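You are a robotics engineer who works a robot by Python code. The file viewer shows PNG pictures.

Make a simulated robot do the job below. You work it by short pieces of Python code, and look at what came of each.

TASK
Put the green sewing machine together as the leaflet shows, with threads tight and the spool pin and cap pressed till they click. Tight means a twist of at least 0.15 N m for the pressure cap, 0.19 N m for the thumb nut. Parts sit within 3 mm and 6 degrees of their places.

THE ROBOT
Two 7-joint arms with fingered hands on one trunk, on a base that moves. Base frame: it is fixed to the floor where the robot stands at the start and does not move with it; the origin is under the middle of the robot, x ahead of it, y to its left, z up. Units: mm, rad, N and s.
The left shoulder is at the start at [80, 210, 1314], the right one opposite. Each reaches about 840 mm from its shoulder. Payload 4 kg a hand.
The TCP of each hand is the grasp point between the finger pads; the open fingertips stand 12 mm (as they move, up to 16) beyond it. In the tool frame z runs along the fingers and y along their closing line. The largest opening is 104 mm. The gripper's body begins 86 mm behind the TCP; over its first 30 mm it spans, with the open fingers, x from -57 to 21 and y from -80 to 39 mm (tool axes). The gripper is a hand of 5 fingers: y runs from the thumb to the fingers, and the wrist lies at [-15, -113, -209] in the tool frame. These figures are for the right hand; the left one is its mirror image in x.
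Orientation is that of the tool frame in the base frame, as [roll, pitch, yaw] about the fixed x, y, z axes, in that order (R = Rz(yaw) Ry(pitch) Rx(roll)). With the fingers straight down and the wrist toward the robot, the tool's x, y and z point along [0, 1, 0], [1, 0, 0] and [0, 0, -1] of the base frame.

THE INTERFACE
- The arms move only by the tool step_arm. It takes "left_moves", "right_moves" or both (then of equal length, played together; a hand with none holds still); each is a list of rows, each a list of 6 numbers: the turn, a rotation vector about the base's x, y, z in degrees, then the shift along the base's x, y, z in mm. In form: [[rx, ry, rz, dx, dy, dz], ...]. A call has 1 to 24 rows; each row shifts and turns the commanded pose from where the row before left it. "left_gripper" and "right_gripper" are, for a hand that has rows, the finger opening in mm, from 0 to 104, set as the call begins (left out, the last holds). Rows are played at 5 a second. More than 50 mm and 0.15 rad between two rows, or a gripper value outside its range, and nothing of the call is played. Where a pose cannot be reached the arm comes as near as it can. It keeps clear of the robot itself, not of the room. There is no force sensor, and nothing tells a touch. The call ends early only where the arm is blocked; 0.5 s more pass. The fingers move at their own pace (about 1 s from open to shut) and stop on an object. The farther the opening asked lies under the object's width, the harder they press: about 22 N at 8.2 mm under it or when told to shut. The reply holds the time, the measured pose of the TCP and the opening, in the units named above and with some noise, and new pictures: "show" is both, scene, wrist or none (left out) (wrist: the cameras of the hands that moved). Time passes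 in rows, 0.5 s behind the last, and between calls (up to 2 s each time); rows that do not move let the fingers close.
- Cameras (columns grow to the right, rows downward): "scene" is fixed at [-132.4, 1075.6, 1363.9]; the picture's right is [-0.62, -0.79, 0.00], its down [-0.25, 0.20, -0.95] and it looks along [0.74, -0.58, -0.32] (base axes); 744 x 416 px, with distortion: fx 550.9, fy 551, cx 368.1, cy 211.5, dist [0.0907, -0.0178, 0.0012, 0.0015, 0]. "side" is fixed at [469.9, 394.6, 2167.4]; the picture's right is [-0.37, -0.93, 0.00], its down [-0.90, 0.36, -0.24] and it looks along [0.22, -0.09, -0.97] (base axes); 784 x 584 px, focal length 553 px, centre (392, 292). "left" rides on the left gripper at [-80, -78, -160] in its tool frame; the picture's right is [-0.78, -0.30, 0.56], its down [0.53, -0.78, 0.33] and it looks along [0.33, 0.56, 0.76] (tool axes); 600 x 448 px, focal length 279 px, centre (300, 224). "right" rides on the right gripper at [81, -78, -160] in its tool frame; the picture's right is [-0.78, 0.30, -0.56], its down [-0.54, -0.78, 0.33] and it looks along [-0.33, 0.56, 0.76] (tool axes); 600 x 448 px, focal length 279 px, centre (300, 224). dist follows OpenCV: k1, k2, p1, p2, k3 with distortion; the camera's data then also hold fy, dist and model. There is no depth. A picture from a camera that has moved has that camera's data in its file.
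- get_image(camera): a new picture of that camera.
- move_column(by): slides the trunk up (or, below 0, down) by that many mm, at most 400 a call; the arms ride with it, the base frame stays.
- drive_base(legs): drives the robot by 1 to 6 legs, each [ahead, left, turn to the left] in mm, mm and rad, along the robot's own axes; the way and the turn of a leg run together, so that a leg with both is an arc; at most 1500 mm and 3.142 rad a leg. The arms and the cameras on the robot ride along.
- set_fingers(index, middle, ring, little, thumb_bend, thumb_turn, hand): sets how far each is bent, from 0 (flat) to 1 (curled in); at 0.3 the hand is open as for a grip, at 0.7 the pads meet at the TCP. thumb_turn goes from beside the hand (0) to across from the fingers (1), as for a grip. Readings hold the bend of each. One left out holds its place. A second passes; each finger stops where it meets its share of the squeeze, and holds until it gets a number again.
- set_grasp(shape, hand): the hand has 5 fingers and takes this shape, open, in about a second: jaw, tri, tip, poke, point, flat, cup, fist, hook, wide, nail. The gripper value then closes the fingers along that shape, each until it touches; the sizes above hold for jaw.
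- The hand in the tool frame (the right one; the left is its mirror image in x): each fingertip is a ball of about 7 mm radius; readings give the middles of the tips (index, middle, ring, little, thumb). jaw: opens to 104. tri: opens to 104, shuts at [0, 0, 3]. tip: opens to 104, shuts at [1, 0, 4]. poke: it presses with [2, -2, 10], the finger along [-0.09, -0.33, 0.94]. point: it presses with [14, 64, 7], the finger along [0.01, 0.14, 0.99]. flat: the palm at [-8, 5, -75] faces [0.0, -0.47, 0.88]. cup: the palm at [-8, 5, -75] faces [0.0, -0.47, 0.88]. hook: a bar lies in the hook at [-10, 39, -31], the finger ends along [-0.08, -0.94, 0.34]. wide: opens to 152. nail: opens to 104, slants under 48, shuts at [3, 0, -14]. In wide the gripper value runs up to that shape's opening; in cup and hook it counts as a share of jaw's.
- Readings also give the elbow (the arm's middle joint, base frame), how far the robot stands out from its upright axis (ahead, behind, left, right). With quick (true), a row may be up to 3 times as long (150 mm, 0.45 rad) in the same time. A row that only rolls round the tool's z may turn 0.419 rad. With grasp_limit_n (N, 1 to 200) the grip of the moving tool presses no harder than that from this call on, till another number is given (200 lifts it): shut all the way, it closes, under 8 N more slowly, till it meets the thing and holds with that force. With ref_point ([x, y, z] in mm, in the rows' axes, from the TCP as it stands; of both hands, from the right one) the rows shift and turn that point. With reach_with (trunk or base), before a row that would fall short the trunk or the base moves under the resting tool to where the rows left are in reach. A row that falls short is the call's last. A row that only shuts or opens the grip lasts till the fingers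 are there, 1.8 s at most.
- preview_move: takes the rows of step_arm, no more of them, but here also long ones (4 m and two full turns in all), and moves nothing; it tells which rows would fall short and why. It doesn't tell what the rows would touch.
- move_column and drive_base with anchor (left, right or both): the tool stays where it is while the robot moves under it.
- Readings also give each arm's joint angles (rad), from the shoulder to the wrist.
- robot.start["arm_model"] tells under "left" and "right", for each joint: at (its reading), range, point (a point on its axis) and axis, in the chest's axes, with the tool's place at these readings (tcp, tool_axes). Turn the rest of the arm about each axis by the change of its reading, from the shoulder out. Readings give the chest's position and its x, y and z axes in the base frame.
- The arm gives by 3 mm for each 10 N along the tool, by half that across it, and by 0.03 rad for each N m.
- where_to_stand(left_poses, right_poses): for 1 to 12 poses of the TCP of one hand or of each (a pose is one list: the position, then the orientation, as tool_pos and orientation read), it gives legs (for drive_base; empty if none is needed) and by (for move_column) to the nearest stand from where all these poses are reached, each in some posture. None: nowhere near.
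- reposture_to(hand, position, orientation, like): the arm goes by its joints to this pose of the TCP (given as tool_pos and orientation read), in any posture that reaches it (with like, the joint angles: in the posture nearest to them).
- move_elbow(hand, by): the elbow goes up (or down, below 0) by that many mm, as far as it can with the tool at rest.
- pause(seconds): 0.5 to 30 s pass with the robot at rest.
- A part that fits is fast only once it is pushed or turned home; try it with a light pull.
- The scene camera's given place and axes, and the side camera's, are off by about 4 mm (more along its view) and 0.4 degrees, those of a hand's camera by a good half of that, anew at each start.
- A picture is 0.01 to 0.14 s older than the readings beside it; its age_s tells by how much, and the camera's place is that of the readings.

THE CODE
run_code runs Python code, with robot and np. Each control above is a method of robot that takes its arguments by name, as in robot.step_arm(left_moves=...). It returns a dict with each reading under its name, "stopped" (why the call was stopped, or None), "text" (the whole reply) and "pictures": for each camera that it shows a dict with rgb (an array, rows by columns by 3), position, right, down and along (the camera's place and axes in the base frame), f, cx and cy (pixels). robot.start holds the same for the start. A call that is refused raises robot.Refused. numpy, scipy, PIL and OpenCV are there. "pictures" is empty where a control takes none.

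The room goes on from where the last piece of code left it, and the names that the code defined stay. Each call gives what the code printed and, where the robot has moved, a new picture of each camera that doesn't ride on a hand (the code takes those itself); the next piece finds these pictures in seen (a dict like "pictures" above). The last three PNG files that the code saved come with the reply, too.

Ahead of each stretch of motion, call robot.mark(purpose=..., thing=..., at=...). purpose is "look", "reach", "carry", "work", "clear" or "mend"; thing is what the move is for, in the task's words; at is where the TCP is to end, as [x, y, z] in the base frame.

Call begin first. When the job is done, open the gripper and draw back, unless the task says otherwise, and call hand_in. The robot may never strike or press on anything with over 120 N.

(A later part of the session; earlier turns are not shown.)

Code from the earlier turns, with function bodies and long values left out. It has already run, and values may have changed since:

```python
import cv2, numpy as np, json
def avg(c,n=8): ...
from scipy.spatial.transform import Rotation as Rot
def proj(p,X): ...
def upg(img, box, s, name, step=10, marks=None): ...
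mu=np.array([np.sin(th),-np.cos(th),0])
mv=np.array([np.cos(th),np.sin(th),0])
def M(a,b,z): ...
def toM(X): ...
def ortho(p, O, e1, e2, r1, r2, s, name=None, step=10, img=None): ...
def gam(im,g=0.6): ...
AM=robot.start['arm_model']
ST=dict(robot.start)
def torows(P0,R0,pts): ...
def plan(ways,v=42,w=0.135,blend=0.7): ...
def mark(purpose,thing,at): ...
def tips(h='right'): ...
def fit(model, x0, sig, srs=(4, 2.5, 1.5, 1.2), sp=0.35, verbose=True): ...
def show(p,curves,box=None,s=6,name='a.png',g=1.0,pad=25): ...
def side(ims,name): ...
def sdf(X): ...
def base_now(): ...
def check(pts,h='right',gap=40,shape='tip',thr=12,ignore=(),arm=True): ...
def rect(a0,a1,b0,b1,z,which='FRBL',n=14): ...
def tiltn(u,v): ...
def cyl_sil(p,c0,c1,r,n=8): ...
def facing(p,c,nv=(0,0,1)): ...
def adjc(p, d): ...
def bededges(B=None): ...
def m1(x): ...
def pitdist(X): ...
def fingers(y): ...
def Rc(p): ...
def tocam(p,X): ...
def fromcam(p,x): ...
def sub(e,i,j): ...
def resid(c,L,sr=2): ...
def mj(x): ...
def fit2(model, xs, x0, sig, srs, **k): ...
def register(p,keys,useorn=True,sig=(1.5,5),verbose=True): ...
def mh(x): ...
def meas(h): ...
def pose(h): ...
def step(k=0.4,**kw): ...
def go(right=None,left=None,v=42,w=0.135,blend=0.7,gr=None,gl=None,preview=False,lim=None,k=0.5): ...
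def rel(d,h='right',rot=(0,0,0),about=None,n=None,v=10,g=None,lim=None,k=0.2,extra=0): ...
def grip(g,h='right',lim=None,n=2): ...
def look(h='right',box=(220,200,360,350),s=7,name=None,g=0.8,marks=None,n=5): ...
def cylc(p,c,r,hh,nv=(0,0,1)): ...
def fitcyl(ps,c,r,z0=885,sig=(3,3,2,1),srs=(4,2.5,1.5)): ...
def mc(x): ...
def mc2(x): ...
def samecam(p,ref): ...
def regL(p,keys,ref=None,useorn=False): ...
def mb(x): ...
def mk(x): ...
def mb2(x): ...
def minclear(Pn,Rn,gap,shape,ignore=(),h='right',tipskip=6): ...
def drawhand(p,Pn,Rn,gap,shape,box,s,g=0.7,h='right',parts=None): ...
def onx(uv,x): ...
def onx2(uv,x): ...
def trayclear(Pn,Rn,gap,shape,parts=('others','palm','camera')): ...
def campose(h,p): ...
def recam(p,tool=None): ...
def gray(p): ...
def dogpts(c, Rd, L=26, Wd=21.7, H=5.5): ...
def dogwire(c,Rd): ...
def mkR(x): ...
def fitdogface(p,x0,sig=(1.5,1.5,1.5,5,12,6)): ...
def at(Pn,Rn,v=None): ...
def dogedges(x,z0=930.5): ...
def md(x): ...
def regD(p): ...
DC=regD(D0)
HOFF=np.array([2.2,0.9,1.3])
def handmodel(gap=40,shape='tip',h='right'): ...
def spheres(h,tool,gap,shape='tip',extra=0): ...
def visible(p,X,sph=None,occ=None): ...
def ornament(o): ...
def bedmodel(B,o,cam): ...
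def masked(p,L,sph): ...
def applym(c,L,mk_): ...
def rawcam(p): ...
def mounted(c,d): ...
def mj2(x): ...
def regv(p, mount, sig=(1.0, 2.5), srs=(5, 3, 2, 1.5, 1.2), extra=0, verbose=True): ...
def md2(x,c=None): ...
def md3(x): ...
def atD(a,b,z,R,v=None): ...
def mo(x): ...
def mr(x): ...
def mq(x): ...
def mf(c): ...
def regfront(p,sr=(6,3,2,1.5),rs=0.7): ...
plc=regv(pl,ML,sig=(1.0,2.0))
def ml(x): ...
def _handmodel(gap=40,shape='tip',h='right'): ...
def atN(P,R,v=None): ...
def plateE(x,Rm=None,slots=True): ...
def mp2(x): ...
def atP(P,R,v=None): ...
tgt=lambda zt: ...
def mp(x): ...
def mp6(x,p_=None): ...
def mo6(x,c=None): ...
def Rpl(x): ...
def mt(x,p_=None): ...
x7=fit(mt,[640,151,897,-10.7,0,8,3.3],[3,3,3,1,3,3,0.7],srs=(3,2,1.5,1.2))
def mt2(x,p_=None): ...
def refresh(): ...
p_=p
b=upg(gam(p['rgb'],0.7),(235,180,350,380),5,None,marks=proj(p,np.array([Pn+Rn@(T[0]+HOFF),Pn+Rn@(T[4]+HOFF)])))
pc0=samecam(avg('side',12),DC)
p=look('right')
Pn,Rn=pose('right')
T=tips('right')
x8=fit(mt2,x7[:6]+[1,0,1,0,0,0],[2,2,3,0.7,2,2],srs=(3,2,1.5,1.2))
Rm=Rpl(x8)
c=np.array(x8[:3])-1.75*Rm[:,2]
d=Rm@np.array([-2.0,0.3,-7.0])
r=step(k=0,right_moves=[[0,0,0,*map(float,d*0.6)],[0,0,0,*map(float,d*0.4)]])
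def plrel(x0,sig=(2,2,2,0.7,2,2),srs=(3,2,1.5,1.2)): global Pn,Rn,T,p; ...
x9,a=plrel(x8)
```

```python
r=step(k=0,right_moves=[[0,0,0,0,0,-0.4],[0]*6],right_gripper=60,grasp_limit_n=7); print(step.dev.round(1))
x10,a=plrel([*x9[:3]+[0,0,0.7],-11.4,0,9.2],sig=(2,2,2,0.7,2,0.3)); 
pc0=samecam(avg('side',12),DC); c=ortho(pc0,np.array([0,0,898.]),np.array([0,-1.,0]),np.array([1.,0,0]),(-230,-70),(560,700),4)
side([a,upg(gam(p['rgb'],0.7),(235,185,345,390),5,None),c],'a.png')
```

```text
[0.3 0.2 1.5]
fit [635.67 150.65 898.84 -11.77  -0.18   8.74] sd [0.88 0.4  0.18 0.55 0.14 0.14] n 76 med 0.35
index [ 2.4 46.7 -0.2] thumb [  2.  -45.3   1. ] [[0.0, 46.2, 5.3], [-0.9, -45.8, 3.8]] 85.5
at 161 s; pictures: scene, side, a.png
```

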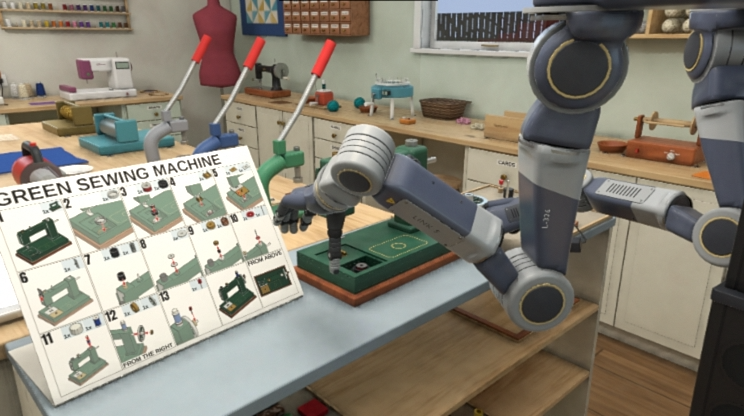

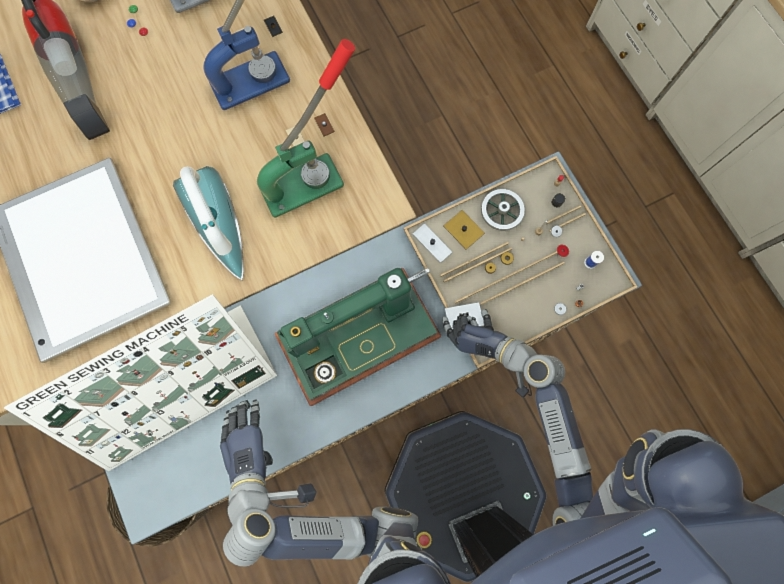

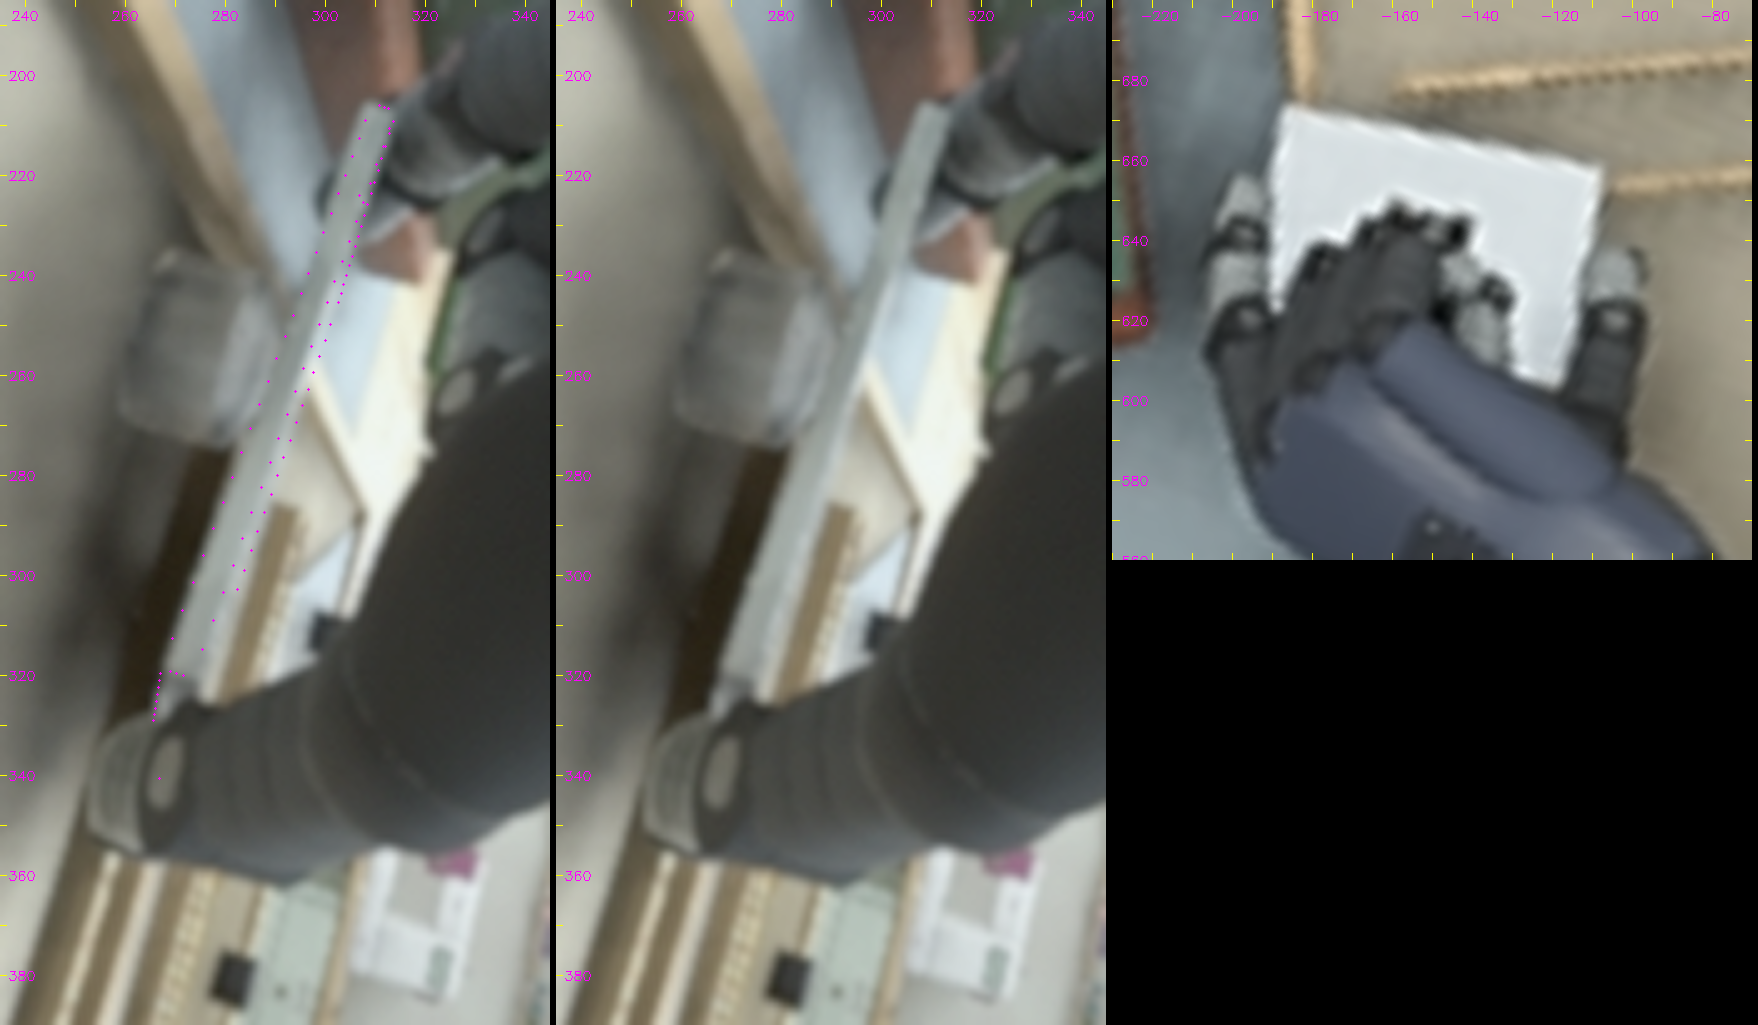

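```python
Pn,Rn=pose('right'); Rm=Rpl([0,0,0,-11.6,-0.1,9.1]); cT=Rn.T@(np.array([637.3,150.3,897.1])-Pn); RTp=Rn.T@Rm; print(cT)
def atC(P,R,v=None):
    t=(np.array(P,float)-R@cT,R); return t if v is None else t+(v,)
def Rfor(head,tilt): return Rot.from_euler('z',head,degrees=True).as_matrix()@Rot.from_euler('y',tilt,degrees=True).as_matrix()@RTp.T
way=[atC([622,152,945],Rfor(-8,4),20),atC(M(330,5,960),Rfor(0,0),35),atC(M(200,12,955),Rfor(6.75,0),42),atC(M(90,35,950),Rfor(6.75,-2),38),atC(M(53,68,943),Rfor(6.75,-4),20)]
pts=go(right=way,preview=True)['right']; check(pts,'right',78,'tip',12)
for P_,R_ in pts:
    X=np.array([P_+R_@(cT+RTp@[j*28.6,i*40.7,-1.75]) for i in(-1,0,1) for j in(-1,0,1)]); d=sdf(X); k=min(d,key=lambda k:d[k].min()); print(k,round(d[k].min(),1),end='; ')
for t in (-3,-5,-7,-9): print(t,end=' '); check([atC(M(53,101.5,938.5),Rfor(6.75,t))],'right',78,'tip',9)
```

```text
[2.015 0.366 5.626]
15 every row is in reach
right 
clear 15 ikerr 0.0 {'index/base': (np.float64(10.8), 0), 'index/bed': (np.float64(4.6), 14), 'thumb/bed': (np.float64(4.1), 14)} [ 1.52 -0.62 -1.93  1.17  0.28 -0.29 -2.23]
cap 9.0; cap 22.5; bed 35.8; bed 23.3; bed 24.2; bed 26.7; bed 25.2; bed 23.6; bed 22.1; bed 20.4; bed 18.0; bed 15.6; bed 12.7; bed 9.8; bed 8.8; -3 clear 1 ikerr 0.0 {'index/bed': (np.float64(0.1), 0), 'thumb/bed': (np.float64(-0.4), 0), 'others/head': (np.float64(2.9), 0), 'others/foot': (np.float64(5.3), 0), 'others/bars': (np.float64(5.6), 0), 'others/rails': (np.float64(2.6), 0)} [ 1.62 -0.84 -1.66  1.05  0.5  -0.39 -2.8 ]
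-5 clear 1 ikerr 0.0 {'index/bed': (np.float64(0.1), 0), 'thumb/bed': (np.float64(-0.4), 0), 'others/head': (np.float64(4.8), 0), 'others/foot': (np.float64(6.1), 0), 'others/bars': (np.float64(7.4), 0), 'others/rails': (np.float64(4.3), 0)} [ 1.62 -0.81 -1.68  1.04  0.61 -0.36 -2.9 ]
-7 clear 1 ikerr 0.0 {'index/bed': (np.float64(0.0), 0), 'thumb/bed': (np.float64(-0.5), 0), 'others/head': (np.float64(6.4), 0), 'others/foot': (np.float64(6.8), 0), 'others/bars': (np.float64(8.9), 0), 'others/rails': (np.float64(6.3), 0)} [ 1.62 -0.78 -1.72  1.03  0.73 -0.33 -2.98]
-9 clear 1 ikerr 0.0 {'index/bed': (np.float64(0.0), 0), 'thumb/bed': (np.float64(-0.5), 0), 'others/head': (np.float64(7.8), 0), 'others/foot': (np.float64(7.6), 0), 'others/rails': (np.float64(7.6), 0), 'palm/bed': (np.float64(8.9), 0)} [ 1.64 -0.68 -1.89  1.02  0.84 -0.26 -2.94]
at 161 s; pictures: scene, side
```

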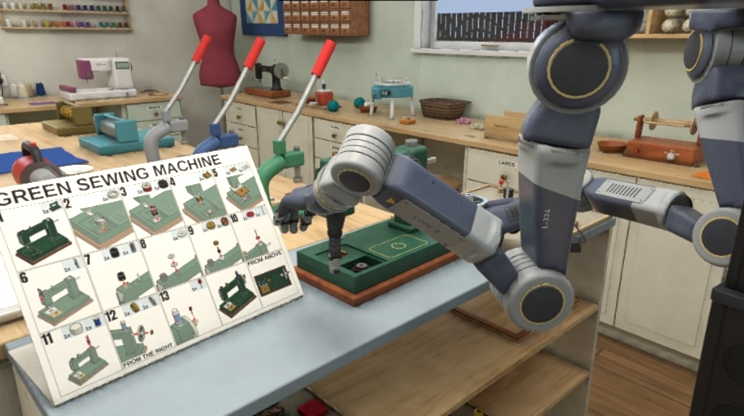

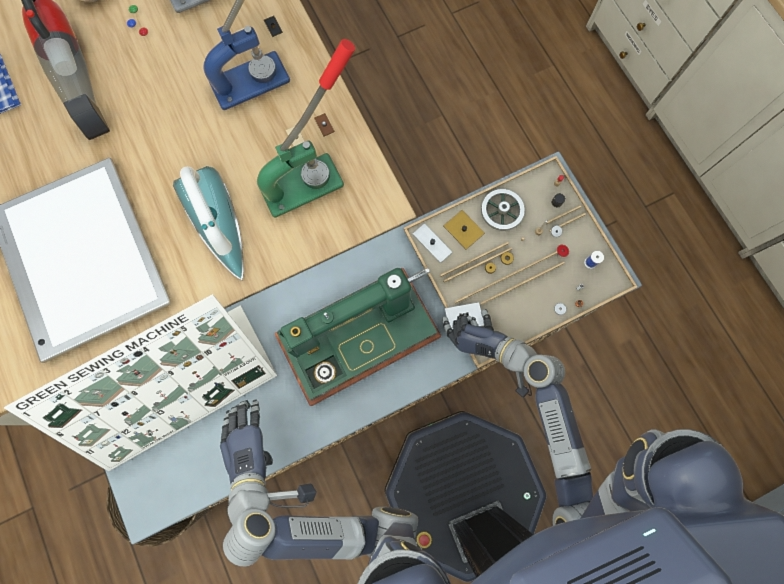

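```python
way2=way+[atC(M(53,101.5,939),Rfor(6.75,-6),15)]
pts=plan({'right':way2})['right']; r=robot.preview_move(right_moves=torows(*pose('right'),pts)); print(r['text']); print([k for k in r]); print(AM['right']['range'])
```

```text
every row is in reach
right fingertips at the last pose, as now bent (base frame): [[689.0, 549.0, 942.0], [643.0, 493.0, 971.0], [642.0, 490.0, 989.0], [642.0, 490.0, 1002.0], [700.0, 458.0, 944.0]]
['stopped', 'text', 'every row is in reach', 'right fingertips at the last pose, as now bent (base frame)', 'pictures']
[[-1.8675, 1.8675], [-1.15192, 2.16421], [-2.56563, 2.56563], [0.03491, 2.56563], [-2.86234, 2.86234], [-2.00713, 2.00713], [-3.00197, 3.00197]]
at 161 s; pictures: scene, side
```

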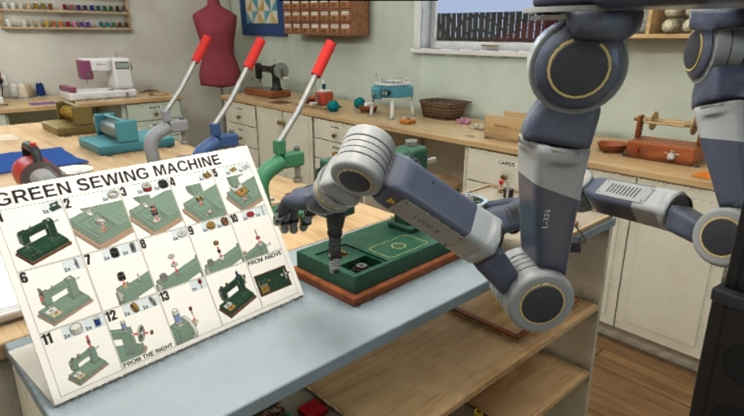

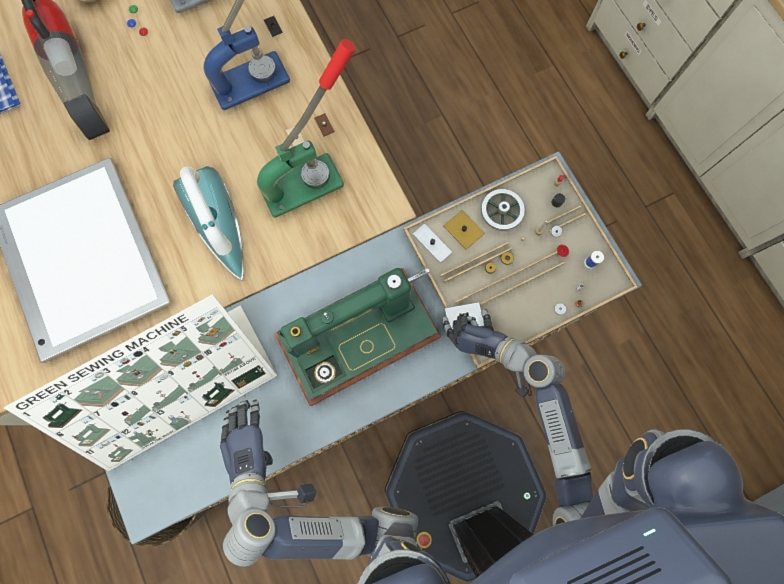

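```python
mark('carry','needle plate',way2[-1][0])
r=step(k=0,right_moves=[[0,0,0,0,0,5],[0,0,0,0,0,8]])
x11,a=plrel([*(x10[:3]+[0,0,12]),-11.6,0,9.0],sig=(2,2,2,0.7,2,2),srs=(4,2,1.5)); ims=[a]
Rm=Rpl(x11); c=np.array(x11[:3])-1.75*Rm[:,2]; hi=[(Rm.T@(Pn+Rn@(T[i]+HOFF)-c))[2] for i in(0,4)]
if max(np.abs(hi))<2.2 and abs(x11[5]-9)<4 and fit is not None and T[0][1]-T[4][1]>89:
    r=go(right=way)
    Pn,Rn=pose('right'); Rw=Rn@RTp; e=Rot.from_matrix(Rw).as_euler('ZXY',degrees=True)
    x12,b=plrel([*(Pn+Rn@cT+1.75*Rw[:,2]),*e],sig=(2,2,2,0.7,2,2),srs=(4,2,1.5)); ims.append(b); print(toM(x12[:3]))
    pl=look('left',n=3); upg(gam(pl['rgb'],0.7),(370,70,560,240),6,'b.png')
side(ims,'a.png')
```

```text
fit [636.5  151.93 910.45 -11.17  -0.82   5.02] sd [0.73 0.32 0.18 0.47 0.13 0.15] n 82 med 0.25
index [ 2.1 45.3  1.5] thumb [  1.1 -47.4   0.5] [[0.0, 46.2, 5.3], [0.0, -46.5, 4.6]] 84.5
right n 14 at [657.8 498.7 947.7] err [ 0.7 -0.4  0.7] [ 0.08  0.18 -0.02] gap 78.1 q [-0.47  0.46 -0.76  1.18 -0.57 -0.44 -0.37] elb [ 371.   86. 1038.]
fit [658.85 495.24 945.06   8.17   0.2   -2.51] sd [0.76 0.66 0.07 0.61 0.13 0.14] n 44 med 0.59
index [ 3.9 49.4 -1.7] thumb [  1.1 -42.4  -0.5] [[1.4, 44.7, 4.5], [0.8, -47.1, 3.4]] 78.1
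[ 57.494  64.94  945.065]
at 166 s; pictures: scene, side, b.png, a.png
```

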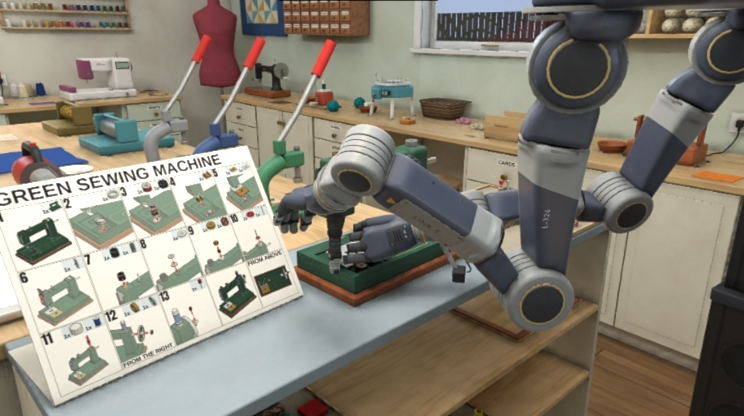

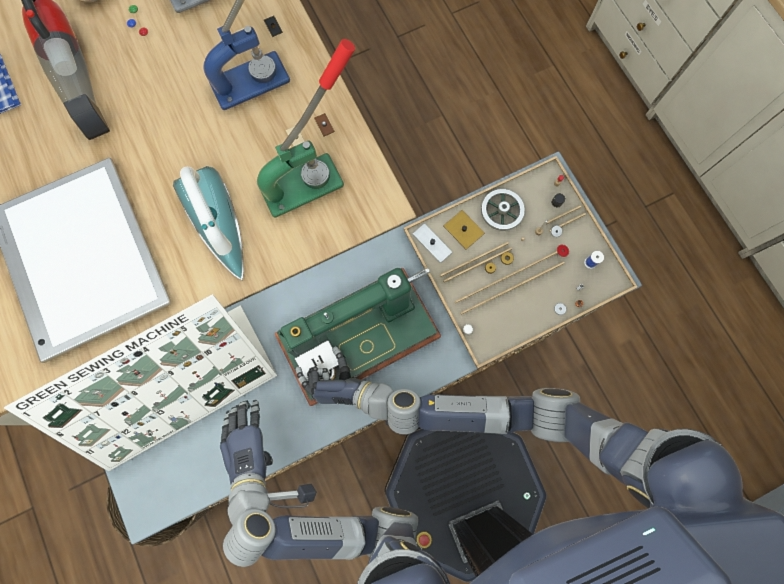

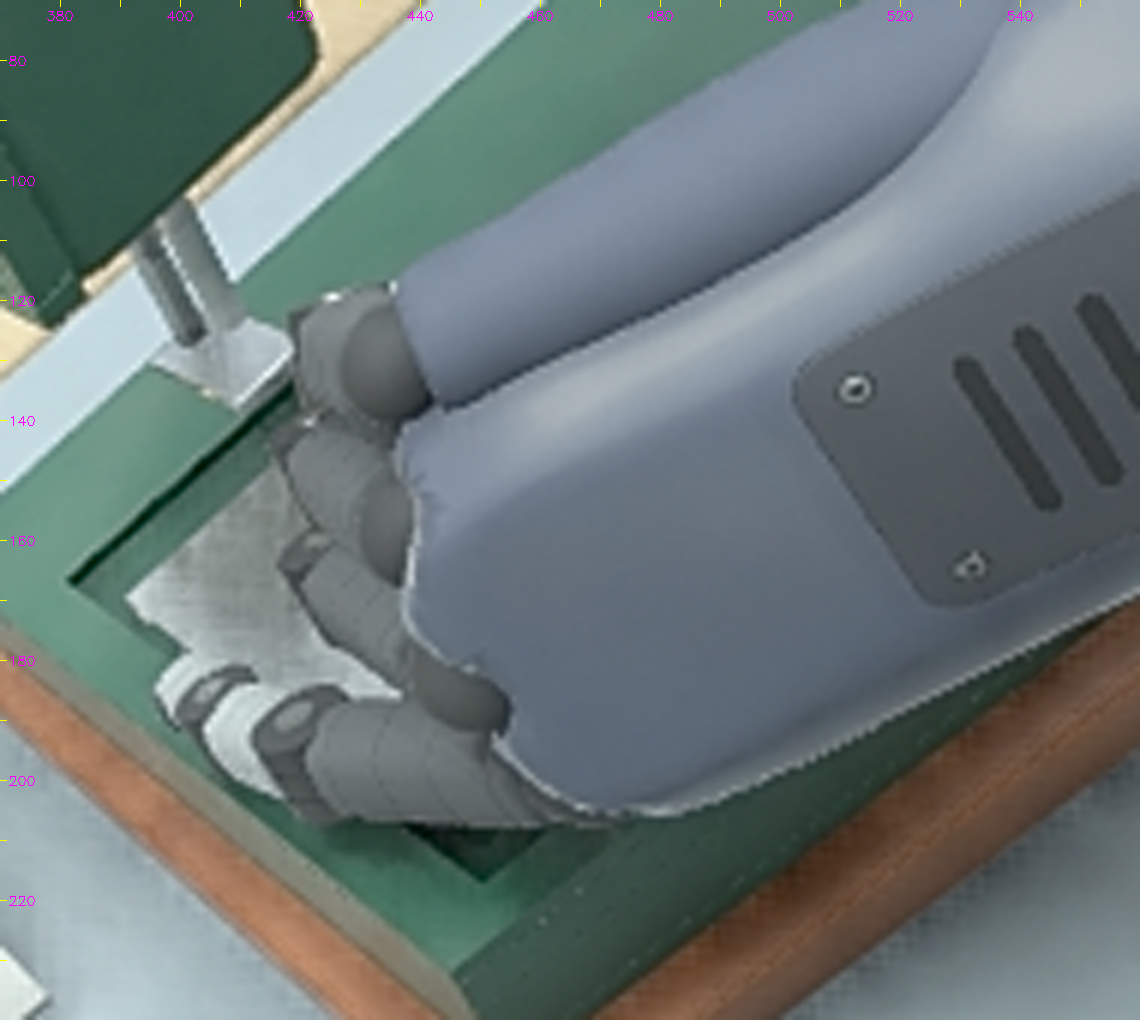

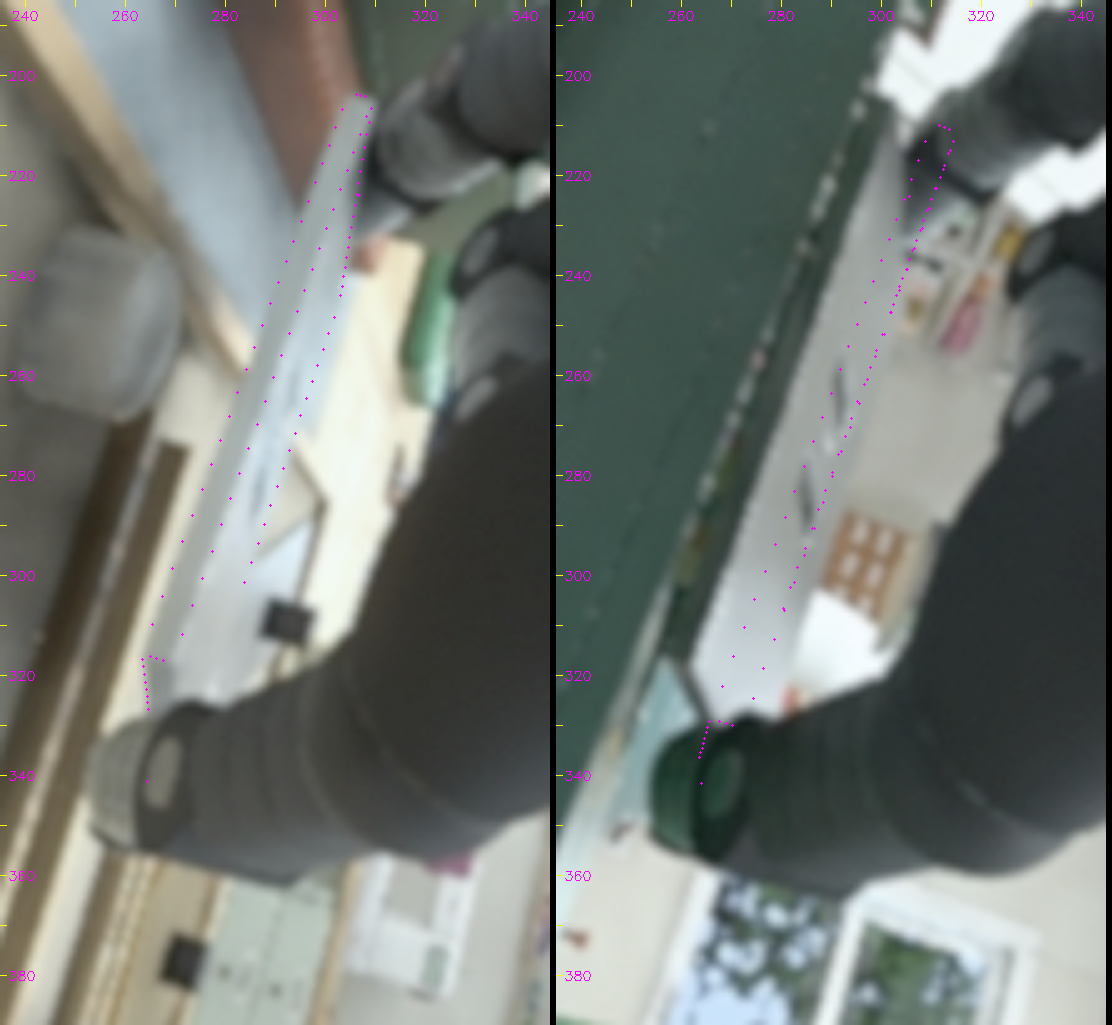

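```python
pl=look('left'); p=look('right'); Pn,Rn=pose('right'); pc0=samecam(avg('side',12),DC); pc0=adjc(pc0,np.r_[0.45*mu-0.7*mv,0,0,0])
plc2=samecam(pl,plc)
def mj(x,use=(1,1,1)):
    Rm=Rpl(x); E=plateE([*x[:4],81.35,57.23],Rm); lo=lambda e:(e[0]-3.5*Rm[:,2],e[1]); L=[]
    c=adjc(p,np.r_[x[6:9],0,0,0])
    if use[0]: L+=[(plc2,sub(E['B'],0,9)),(plc2,sub(lo(E['L']),0,3))]
    if use[1]: L+=[(pc0,sub(E['B'],0,22)),(pc0,sub(E['L'],0,5)),(pc0,sub(E['R'],0,6))]
    if use[2]: L+=[(c,sub(E['F'],4,None)),(c,sub(E['B'],0,18)),(c,sub(E['L'],0,6)),(c,sub(E['R'],13,None))]
    return L
x0=[*M(53,68,944.7),6.75,0,-16,0,0,0]
xj=fit(mj,x0,[3,3,2,2,2,5,1.2,1.2,1.2],srs=(4,2.5,1.5,1.2)); print(toM(xj[:3]))
L=mj(xj); cR=L[-1][0]
a=show(plc2,[e[1] for e in L[:2]]+list(plateE([*xj[:4],81.35,57.23],Rpl(xj)).values()),box=(375,130,455,215),s=7,name=None,g=0.7)
u=proj(pc0,xj[:3])[0].astype(int); b=show(pc0,[e[1] for e in L[2:5]],box=(u[0]-28,u[1]-28,u[0]+28,u[1]+28),s=10,name=None)
c=show(cR,[e[1] for e in L[5:]],box=(245,190,325,345),s=5,name=None,g=0.7); side([a,b,c],'a.png')
```

```text
fit [658.68 499.7  951.5    7.2   -1.29 -14.71  -0.44   0.62   8.8 ] sd [0.22 0.22 0.31 0.35 0.13 0.13 0.97 0.57 0.33] n 90 med 0.19
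[ 53.038  65.294 951.495]
at 166 s; pictures: a.png
```

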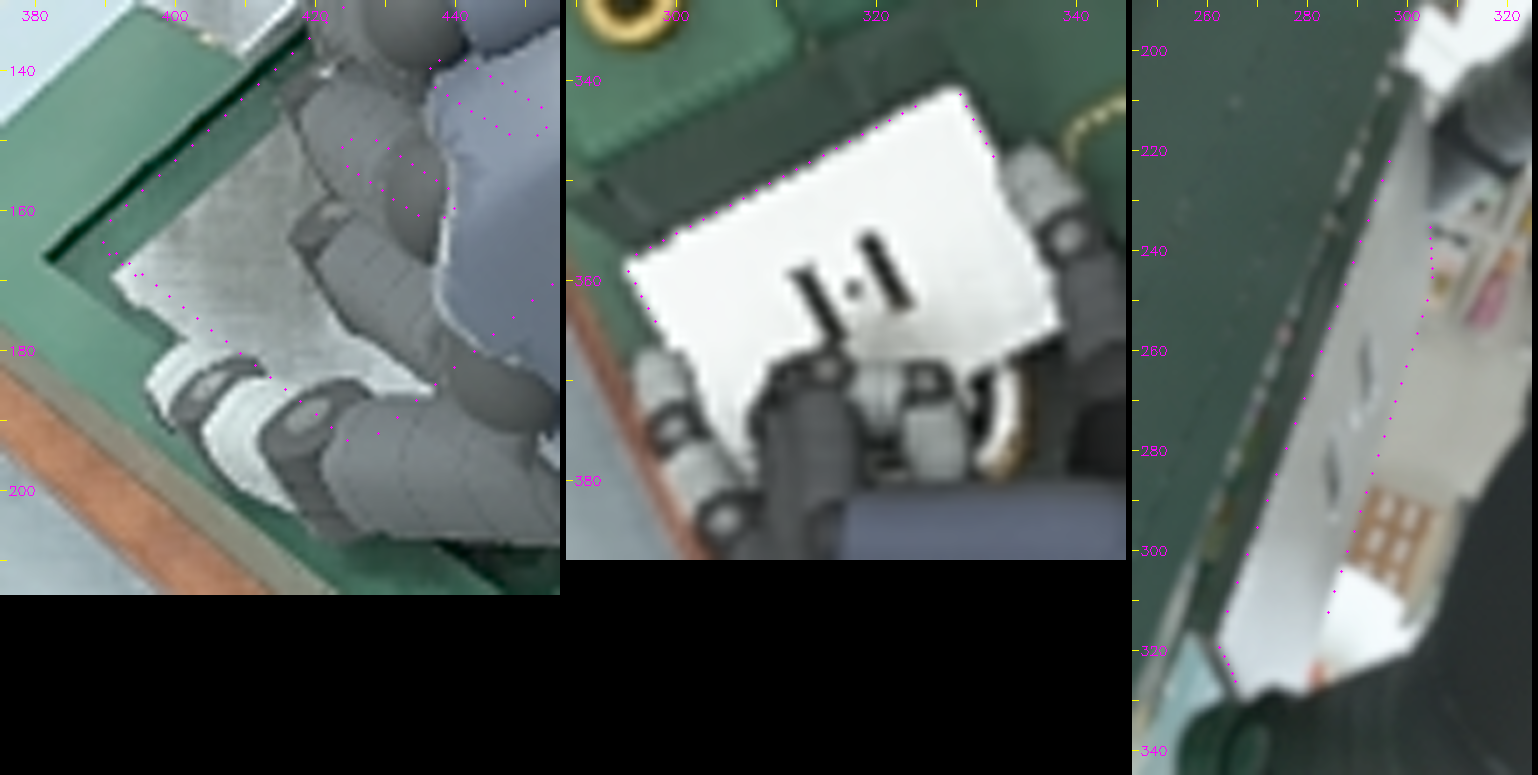

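```python
x0=[*M(53,66,942.6),7.2,-1.3,-14.7,0,0,-0.3]
xj=fit(mj,x0,[3,3,2,2,2,5,1.5,1.5,1.5],srs=(1.8,1.5,1.2)); print(toM(xj[:3]))
L=mj(xj); cR=L[-1][0]
a=show(plc2,[e[1] for e in L[:2]]+list(plateE([*xj[:4],81.35,57.23],Rpl(xj)).values()),box=(375,130,455,215),s=7,name=None,g=0.7)
u=proj(pc0,xj[:3])[0].astype(int); b=show(pc0,list(plateE([*xj[:4],81.35,57.23],Rpl(xj)).values()),box=(u[0]-28,u[1]-28,u[0]+28,u[1]+28),s=10,name=None)
c=show(cR,[e[1] for e in L[5:]],box=(245,190,325,345),s=5,name=None,g=0.7); side([a,b,c],'a.png')
Rm=Rpl(xj); T=tips('right'); c=np.array(xj[:3])-1.75*Rm[:,2]-xj[6:9]
for i in (0,4): print(i,Rm.T@(Pn+Rn@(T[i]+HOFF)-c),toM(Pn+Rn@(T[i]+HOFF)+xj[6:9]))
```

```text
fit [660.15 500.36 941.52   7.85  -1.36 -14.69  -0.1    0.57  -1.16] sd [0.21 0.24 0.3  0.34 0.13 0.14 1.14 0.64 0.32] n 91 med 0.14
[ 52.564  66.837 941.521]
0 [ 1.492 45.125  1.654] [  7.429  67.708 940.767]
4 [ -0.516 -46.657   0.774] [ 99.233  67.203 941.521]
at 166 s; pictures: a.png
```

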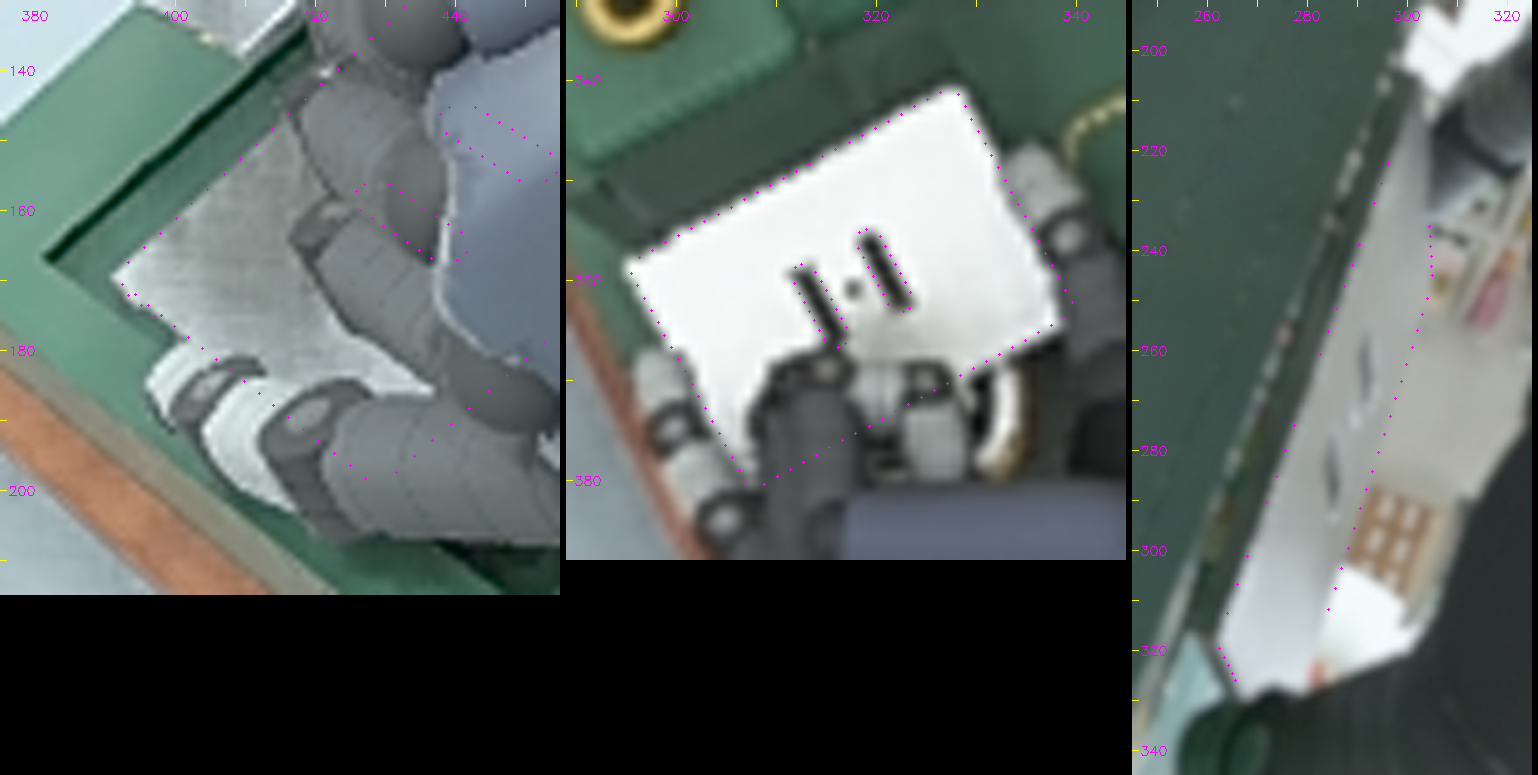

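```python
Pn,Rn=pose('right'); ab=np.array(xj[:3])-xj[6:9]-Pn
d1=0.45*mu+32.6*mv
P_=[np.zeros(3),0.25*d1,0.65*d1,0.93*d1+[0,0,-0.3],d1+[0,0,-1.0],d1+[0,0,-1.8]]; A_=[0,-0.5,-1.0,-1.0,-1.0,-1.0]
Q=[q+ab-Rot.from_euler('z',a_,degrees=True).apply(ab) for q,a_ in zip(P_,A_)]
rows=[[0,0,float(A_[i+1]-A_[i]),*map(float,Q[i+1]-Q[i])] for i in range(len(Q)-1)]
mark('carry','needle plate',Pn+Q[-1])
r=step(k=0,right_moves=rows); print(step.dev.round(1),r['right_finger_gap'],tips('right')[[0,4]])
pl=look('left'); p=look('right'); Pn,Rn=pose('right'); pc0=samecam(avg('side',12),DC); pc0=adjc(pc0,np.r_[0.45*mu-0.7*mv,0,0,0]); plc2=samecam(pl,plc)
xk=[*M(53,99.4,939.7),6.85,-1.36,-15,*xj[6:9]]
a=show(plc2,list(plateE([*xk[:4],81.35,57.23],Rpl(xk)).values()),box=(360,120,440,205),s=7,name=None,g=0.7)
u=proj(pc0,xk[:3])[0].astype(int); b=show(pc0,list(plateE([*xk[:4],81.35,57.23],Rpl(xk)).values()),box=(u[0]-28,u[1]-28,u[0]+28,u[1]+28),s=10,name=None)
L=mj(np.array(xk)); c=show(L[-1][0],[e[1] for e in L[5:]],box=(245,190,325,345),s=5,name=None,g=0.7); side([a,b,c],'a.png')
```

```text
[-0.   0.2  0.2] 78.4 [[  0.2  45.1   4.9]
 [  0.3 -45.4   2.4]]
at 168 s; pictures: scene, side, a.png
```

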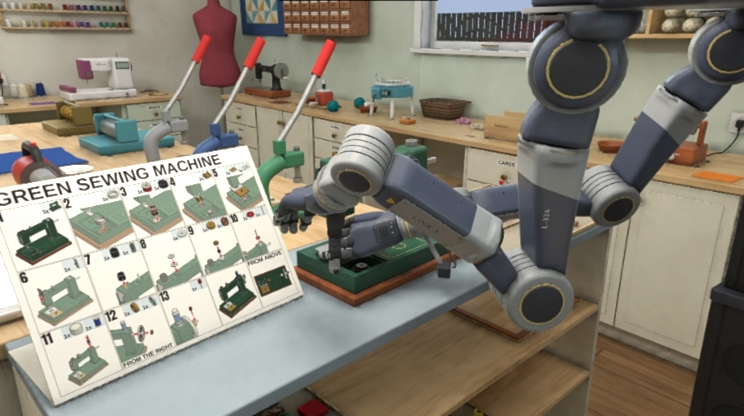

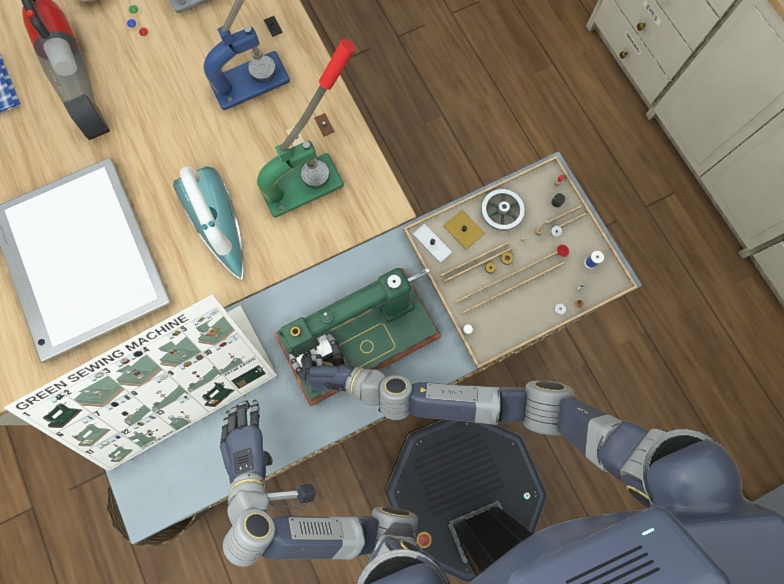

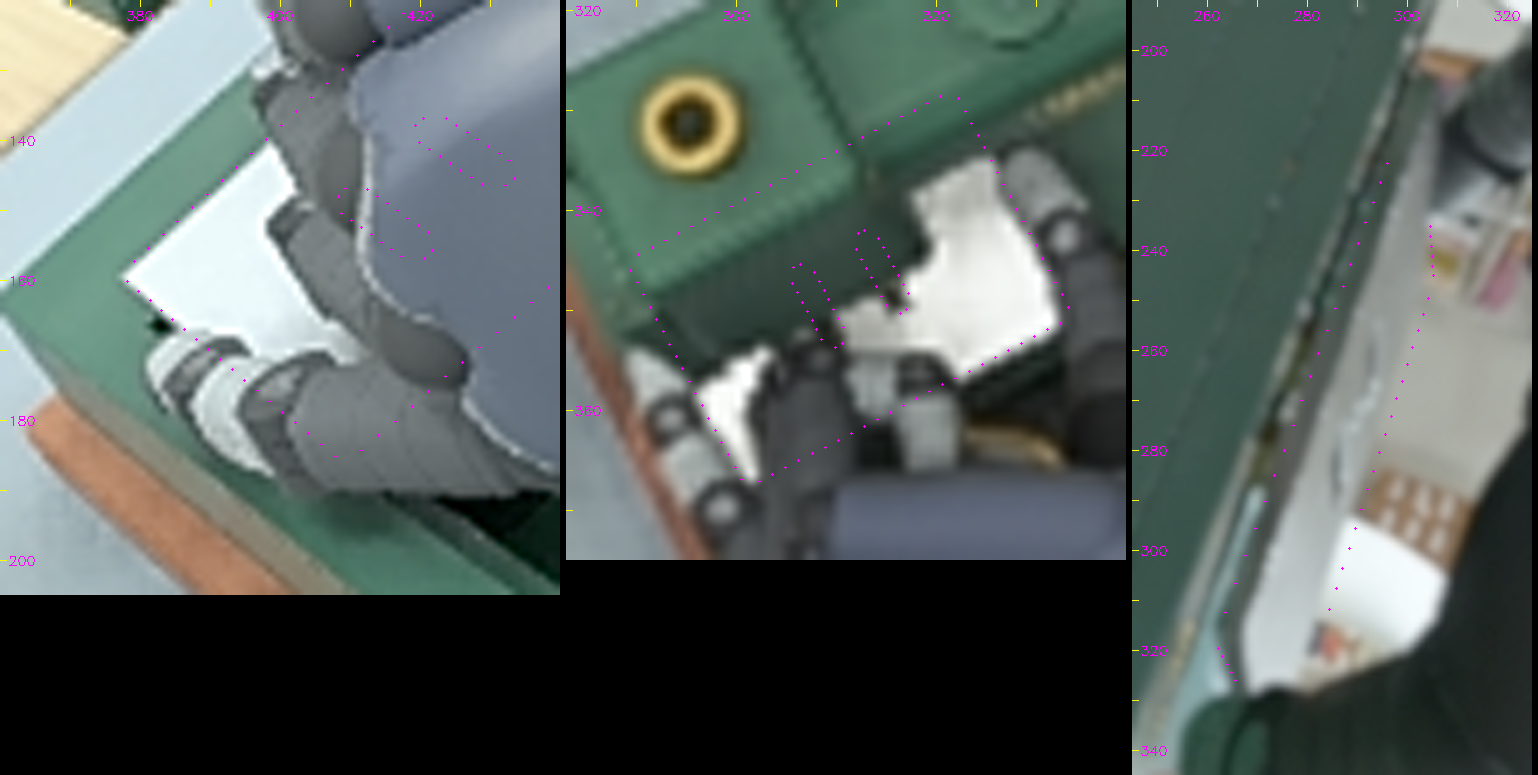

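```python
def mj2(x):
    Rm=Rpl(x); E=plateE([*x[:4],81.35,57.23],Rm); lo=lambda e:(e[0]-3.5*Rm[:,2],e[1]); c=adjc(p,np.r_[x[6:9],0,0,0])
    return [(plc2,sub(E['B'],0,8)),(plc2,sub(lo(E['L']),0,2)),(pc0,sub(E['F'],15,23)),(pc0,sub(E['L'],12,17)),(pc0,sub(E['R'],11,17)),(c,sub(E['F'],4,None)),(c,sub(E['B'],0,18)),(c,sub(E['L'],0,6)),(c,sub(E['R'],13,None)),(c,sub(lo(E['R']),13,None))]
xk2=fit(mj2,[*M(52.2,99.2,939.9),6.85,-1.36,-11,*xj[6:9]],[2,2,1.5,1.5,1.5,4,1,1,1],srs=(2,1.5,1.2)); print(toM(xk2[:3]))
Rm=Rpl(xk2); print([toM(np.array(xk2[:3])+Rm@[j*28.6,i*40.7,-3.5]).round(1) for j in(-1,1) for i in(1,-1)])
L=mj2(xk2)
a=show(plc2,[e[1] for e in L[:2]],box=(365,130,415,185),s=10,name=None,g=0.7)
b=show(pc0,[e[1] for e in L[2:5]],box=(u[0]-28,u[1]-28,u[0]+28,u[1]+28),s=10,name=None)
c=show(L[-1][0],[e[1] for e in L[5:]],box=(245,190,325,345),s=5,name=None,g=0.7); side([a,b,c],'a.png')
```

```text
fit [691.79 503.65 940.43   5.46  -1.21 -10.88   0.08  -0.37  -0.85] sd [0.35 0.21 0.44 0.42 0.13 0.12 0.89 0.45 0.46] n 77 med 0.14
[ 53.016  98.644 940.434]
[array([ 11.8,  72.3, 930.8]), array([ 93.1,  70.1, 932.4]), array([ 13.1, 128.5, 941.6]), array([ 94.4, 126.3, 943.2])]
at 168 s; pictures: a.png
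```

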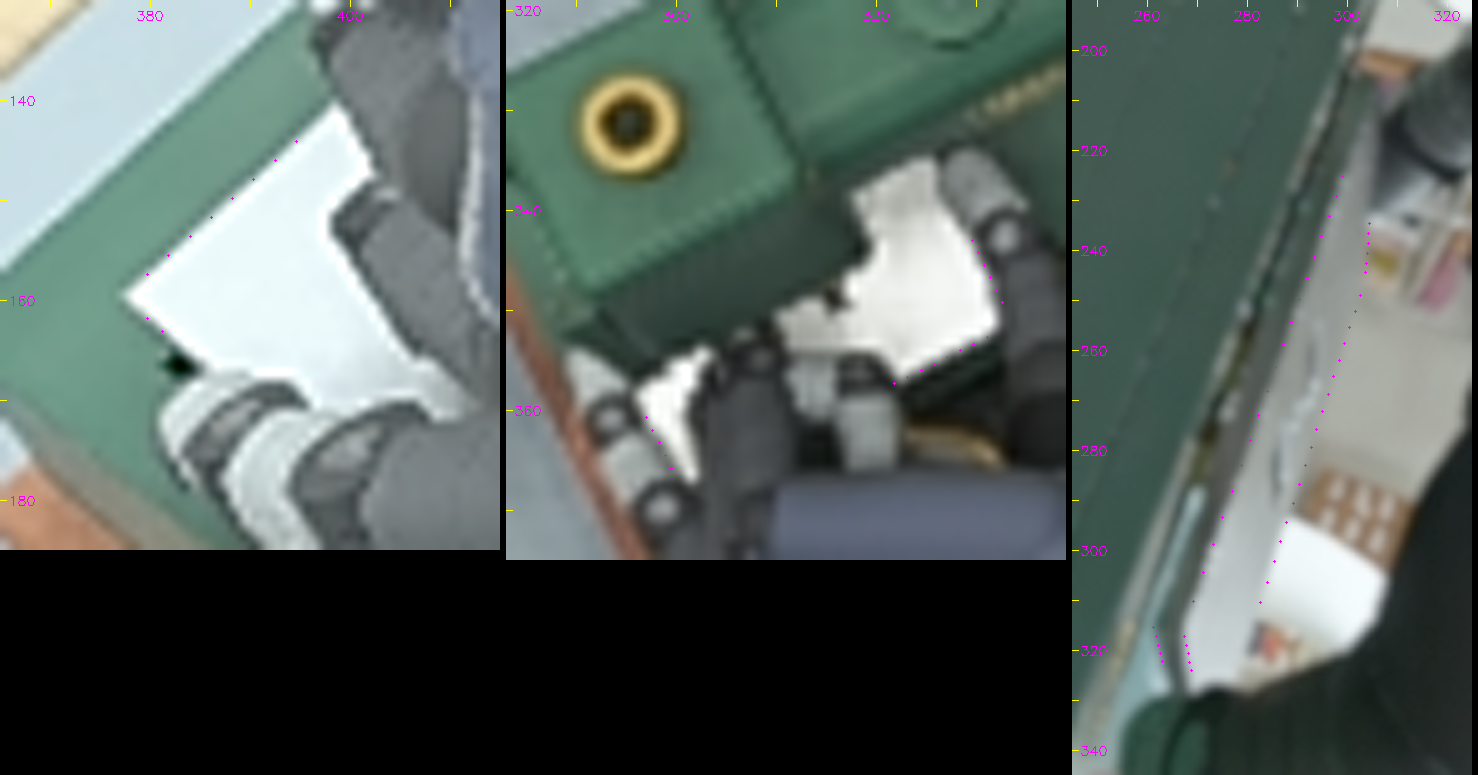

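```python
Pn,Rn=pose('right'); ab=np.array(xk2[:3])-xk2[6:9]-Pn
r=rel(0.5*mu+1.3*mv,rot=(0,0,1.2),about=ab,n=1,k=0)
r=grip(97,n=1)
pl=look('left'); p=look('right'); plc2=samecam(pl,plc); pc0=samecam(avg('side',12),DC); pc0=adjc(pc0,np.r_[0.45*mu-0.7*mv,0,0,0])
xs=[*M(53,102,929.9),6.75,0,0]; E=list(plateE([*xs[:4],81.35,57.23],Rpl(xs)).values())
a=show(plc2,E,box=(360,120,440,205),s=7,name=None,g=0.7); b=show(pc0,E,box=(u[0]-28,u[1]-28,u[0]+28,u[1]+28),s=10,name=None); c=upg(gam(p['rgb'],0.7),(235,190,325,345),4,None); side([a,b,c],'a.png')
```

```text
est [691.2 502.  945.6] dev [ 0.3  0.2 -0.5] [-0.49 -0.17  0.08] gap 78.4
gap 95.5 tips [-0.1, 55.3, 3.7] [0.3, -55.4, 3.1] dev [ 0.1 -0.4 -0.3]
at 170 s; pictures: scene, side, a.png
```

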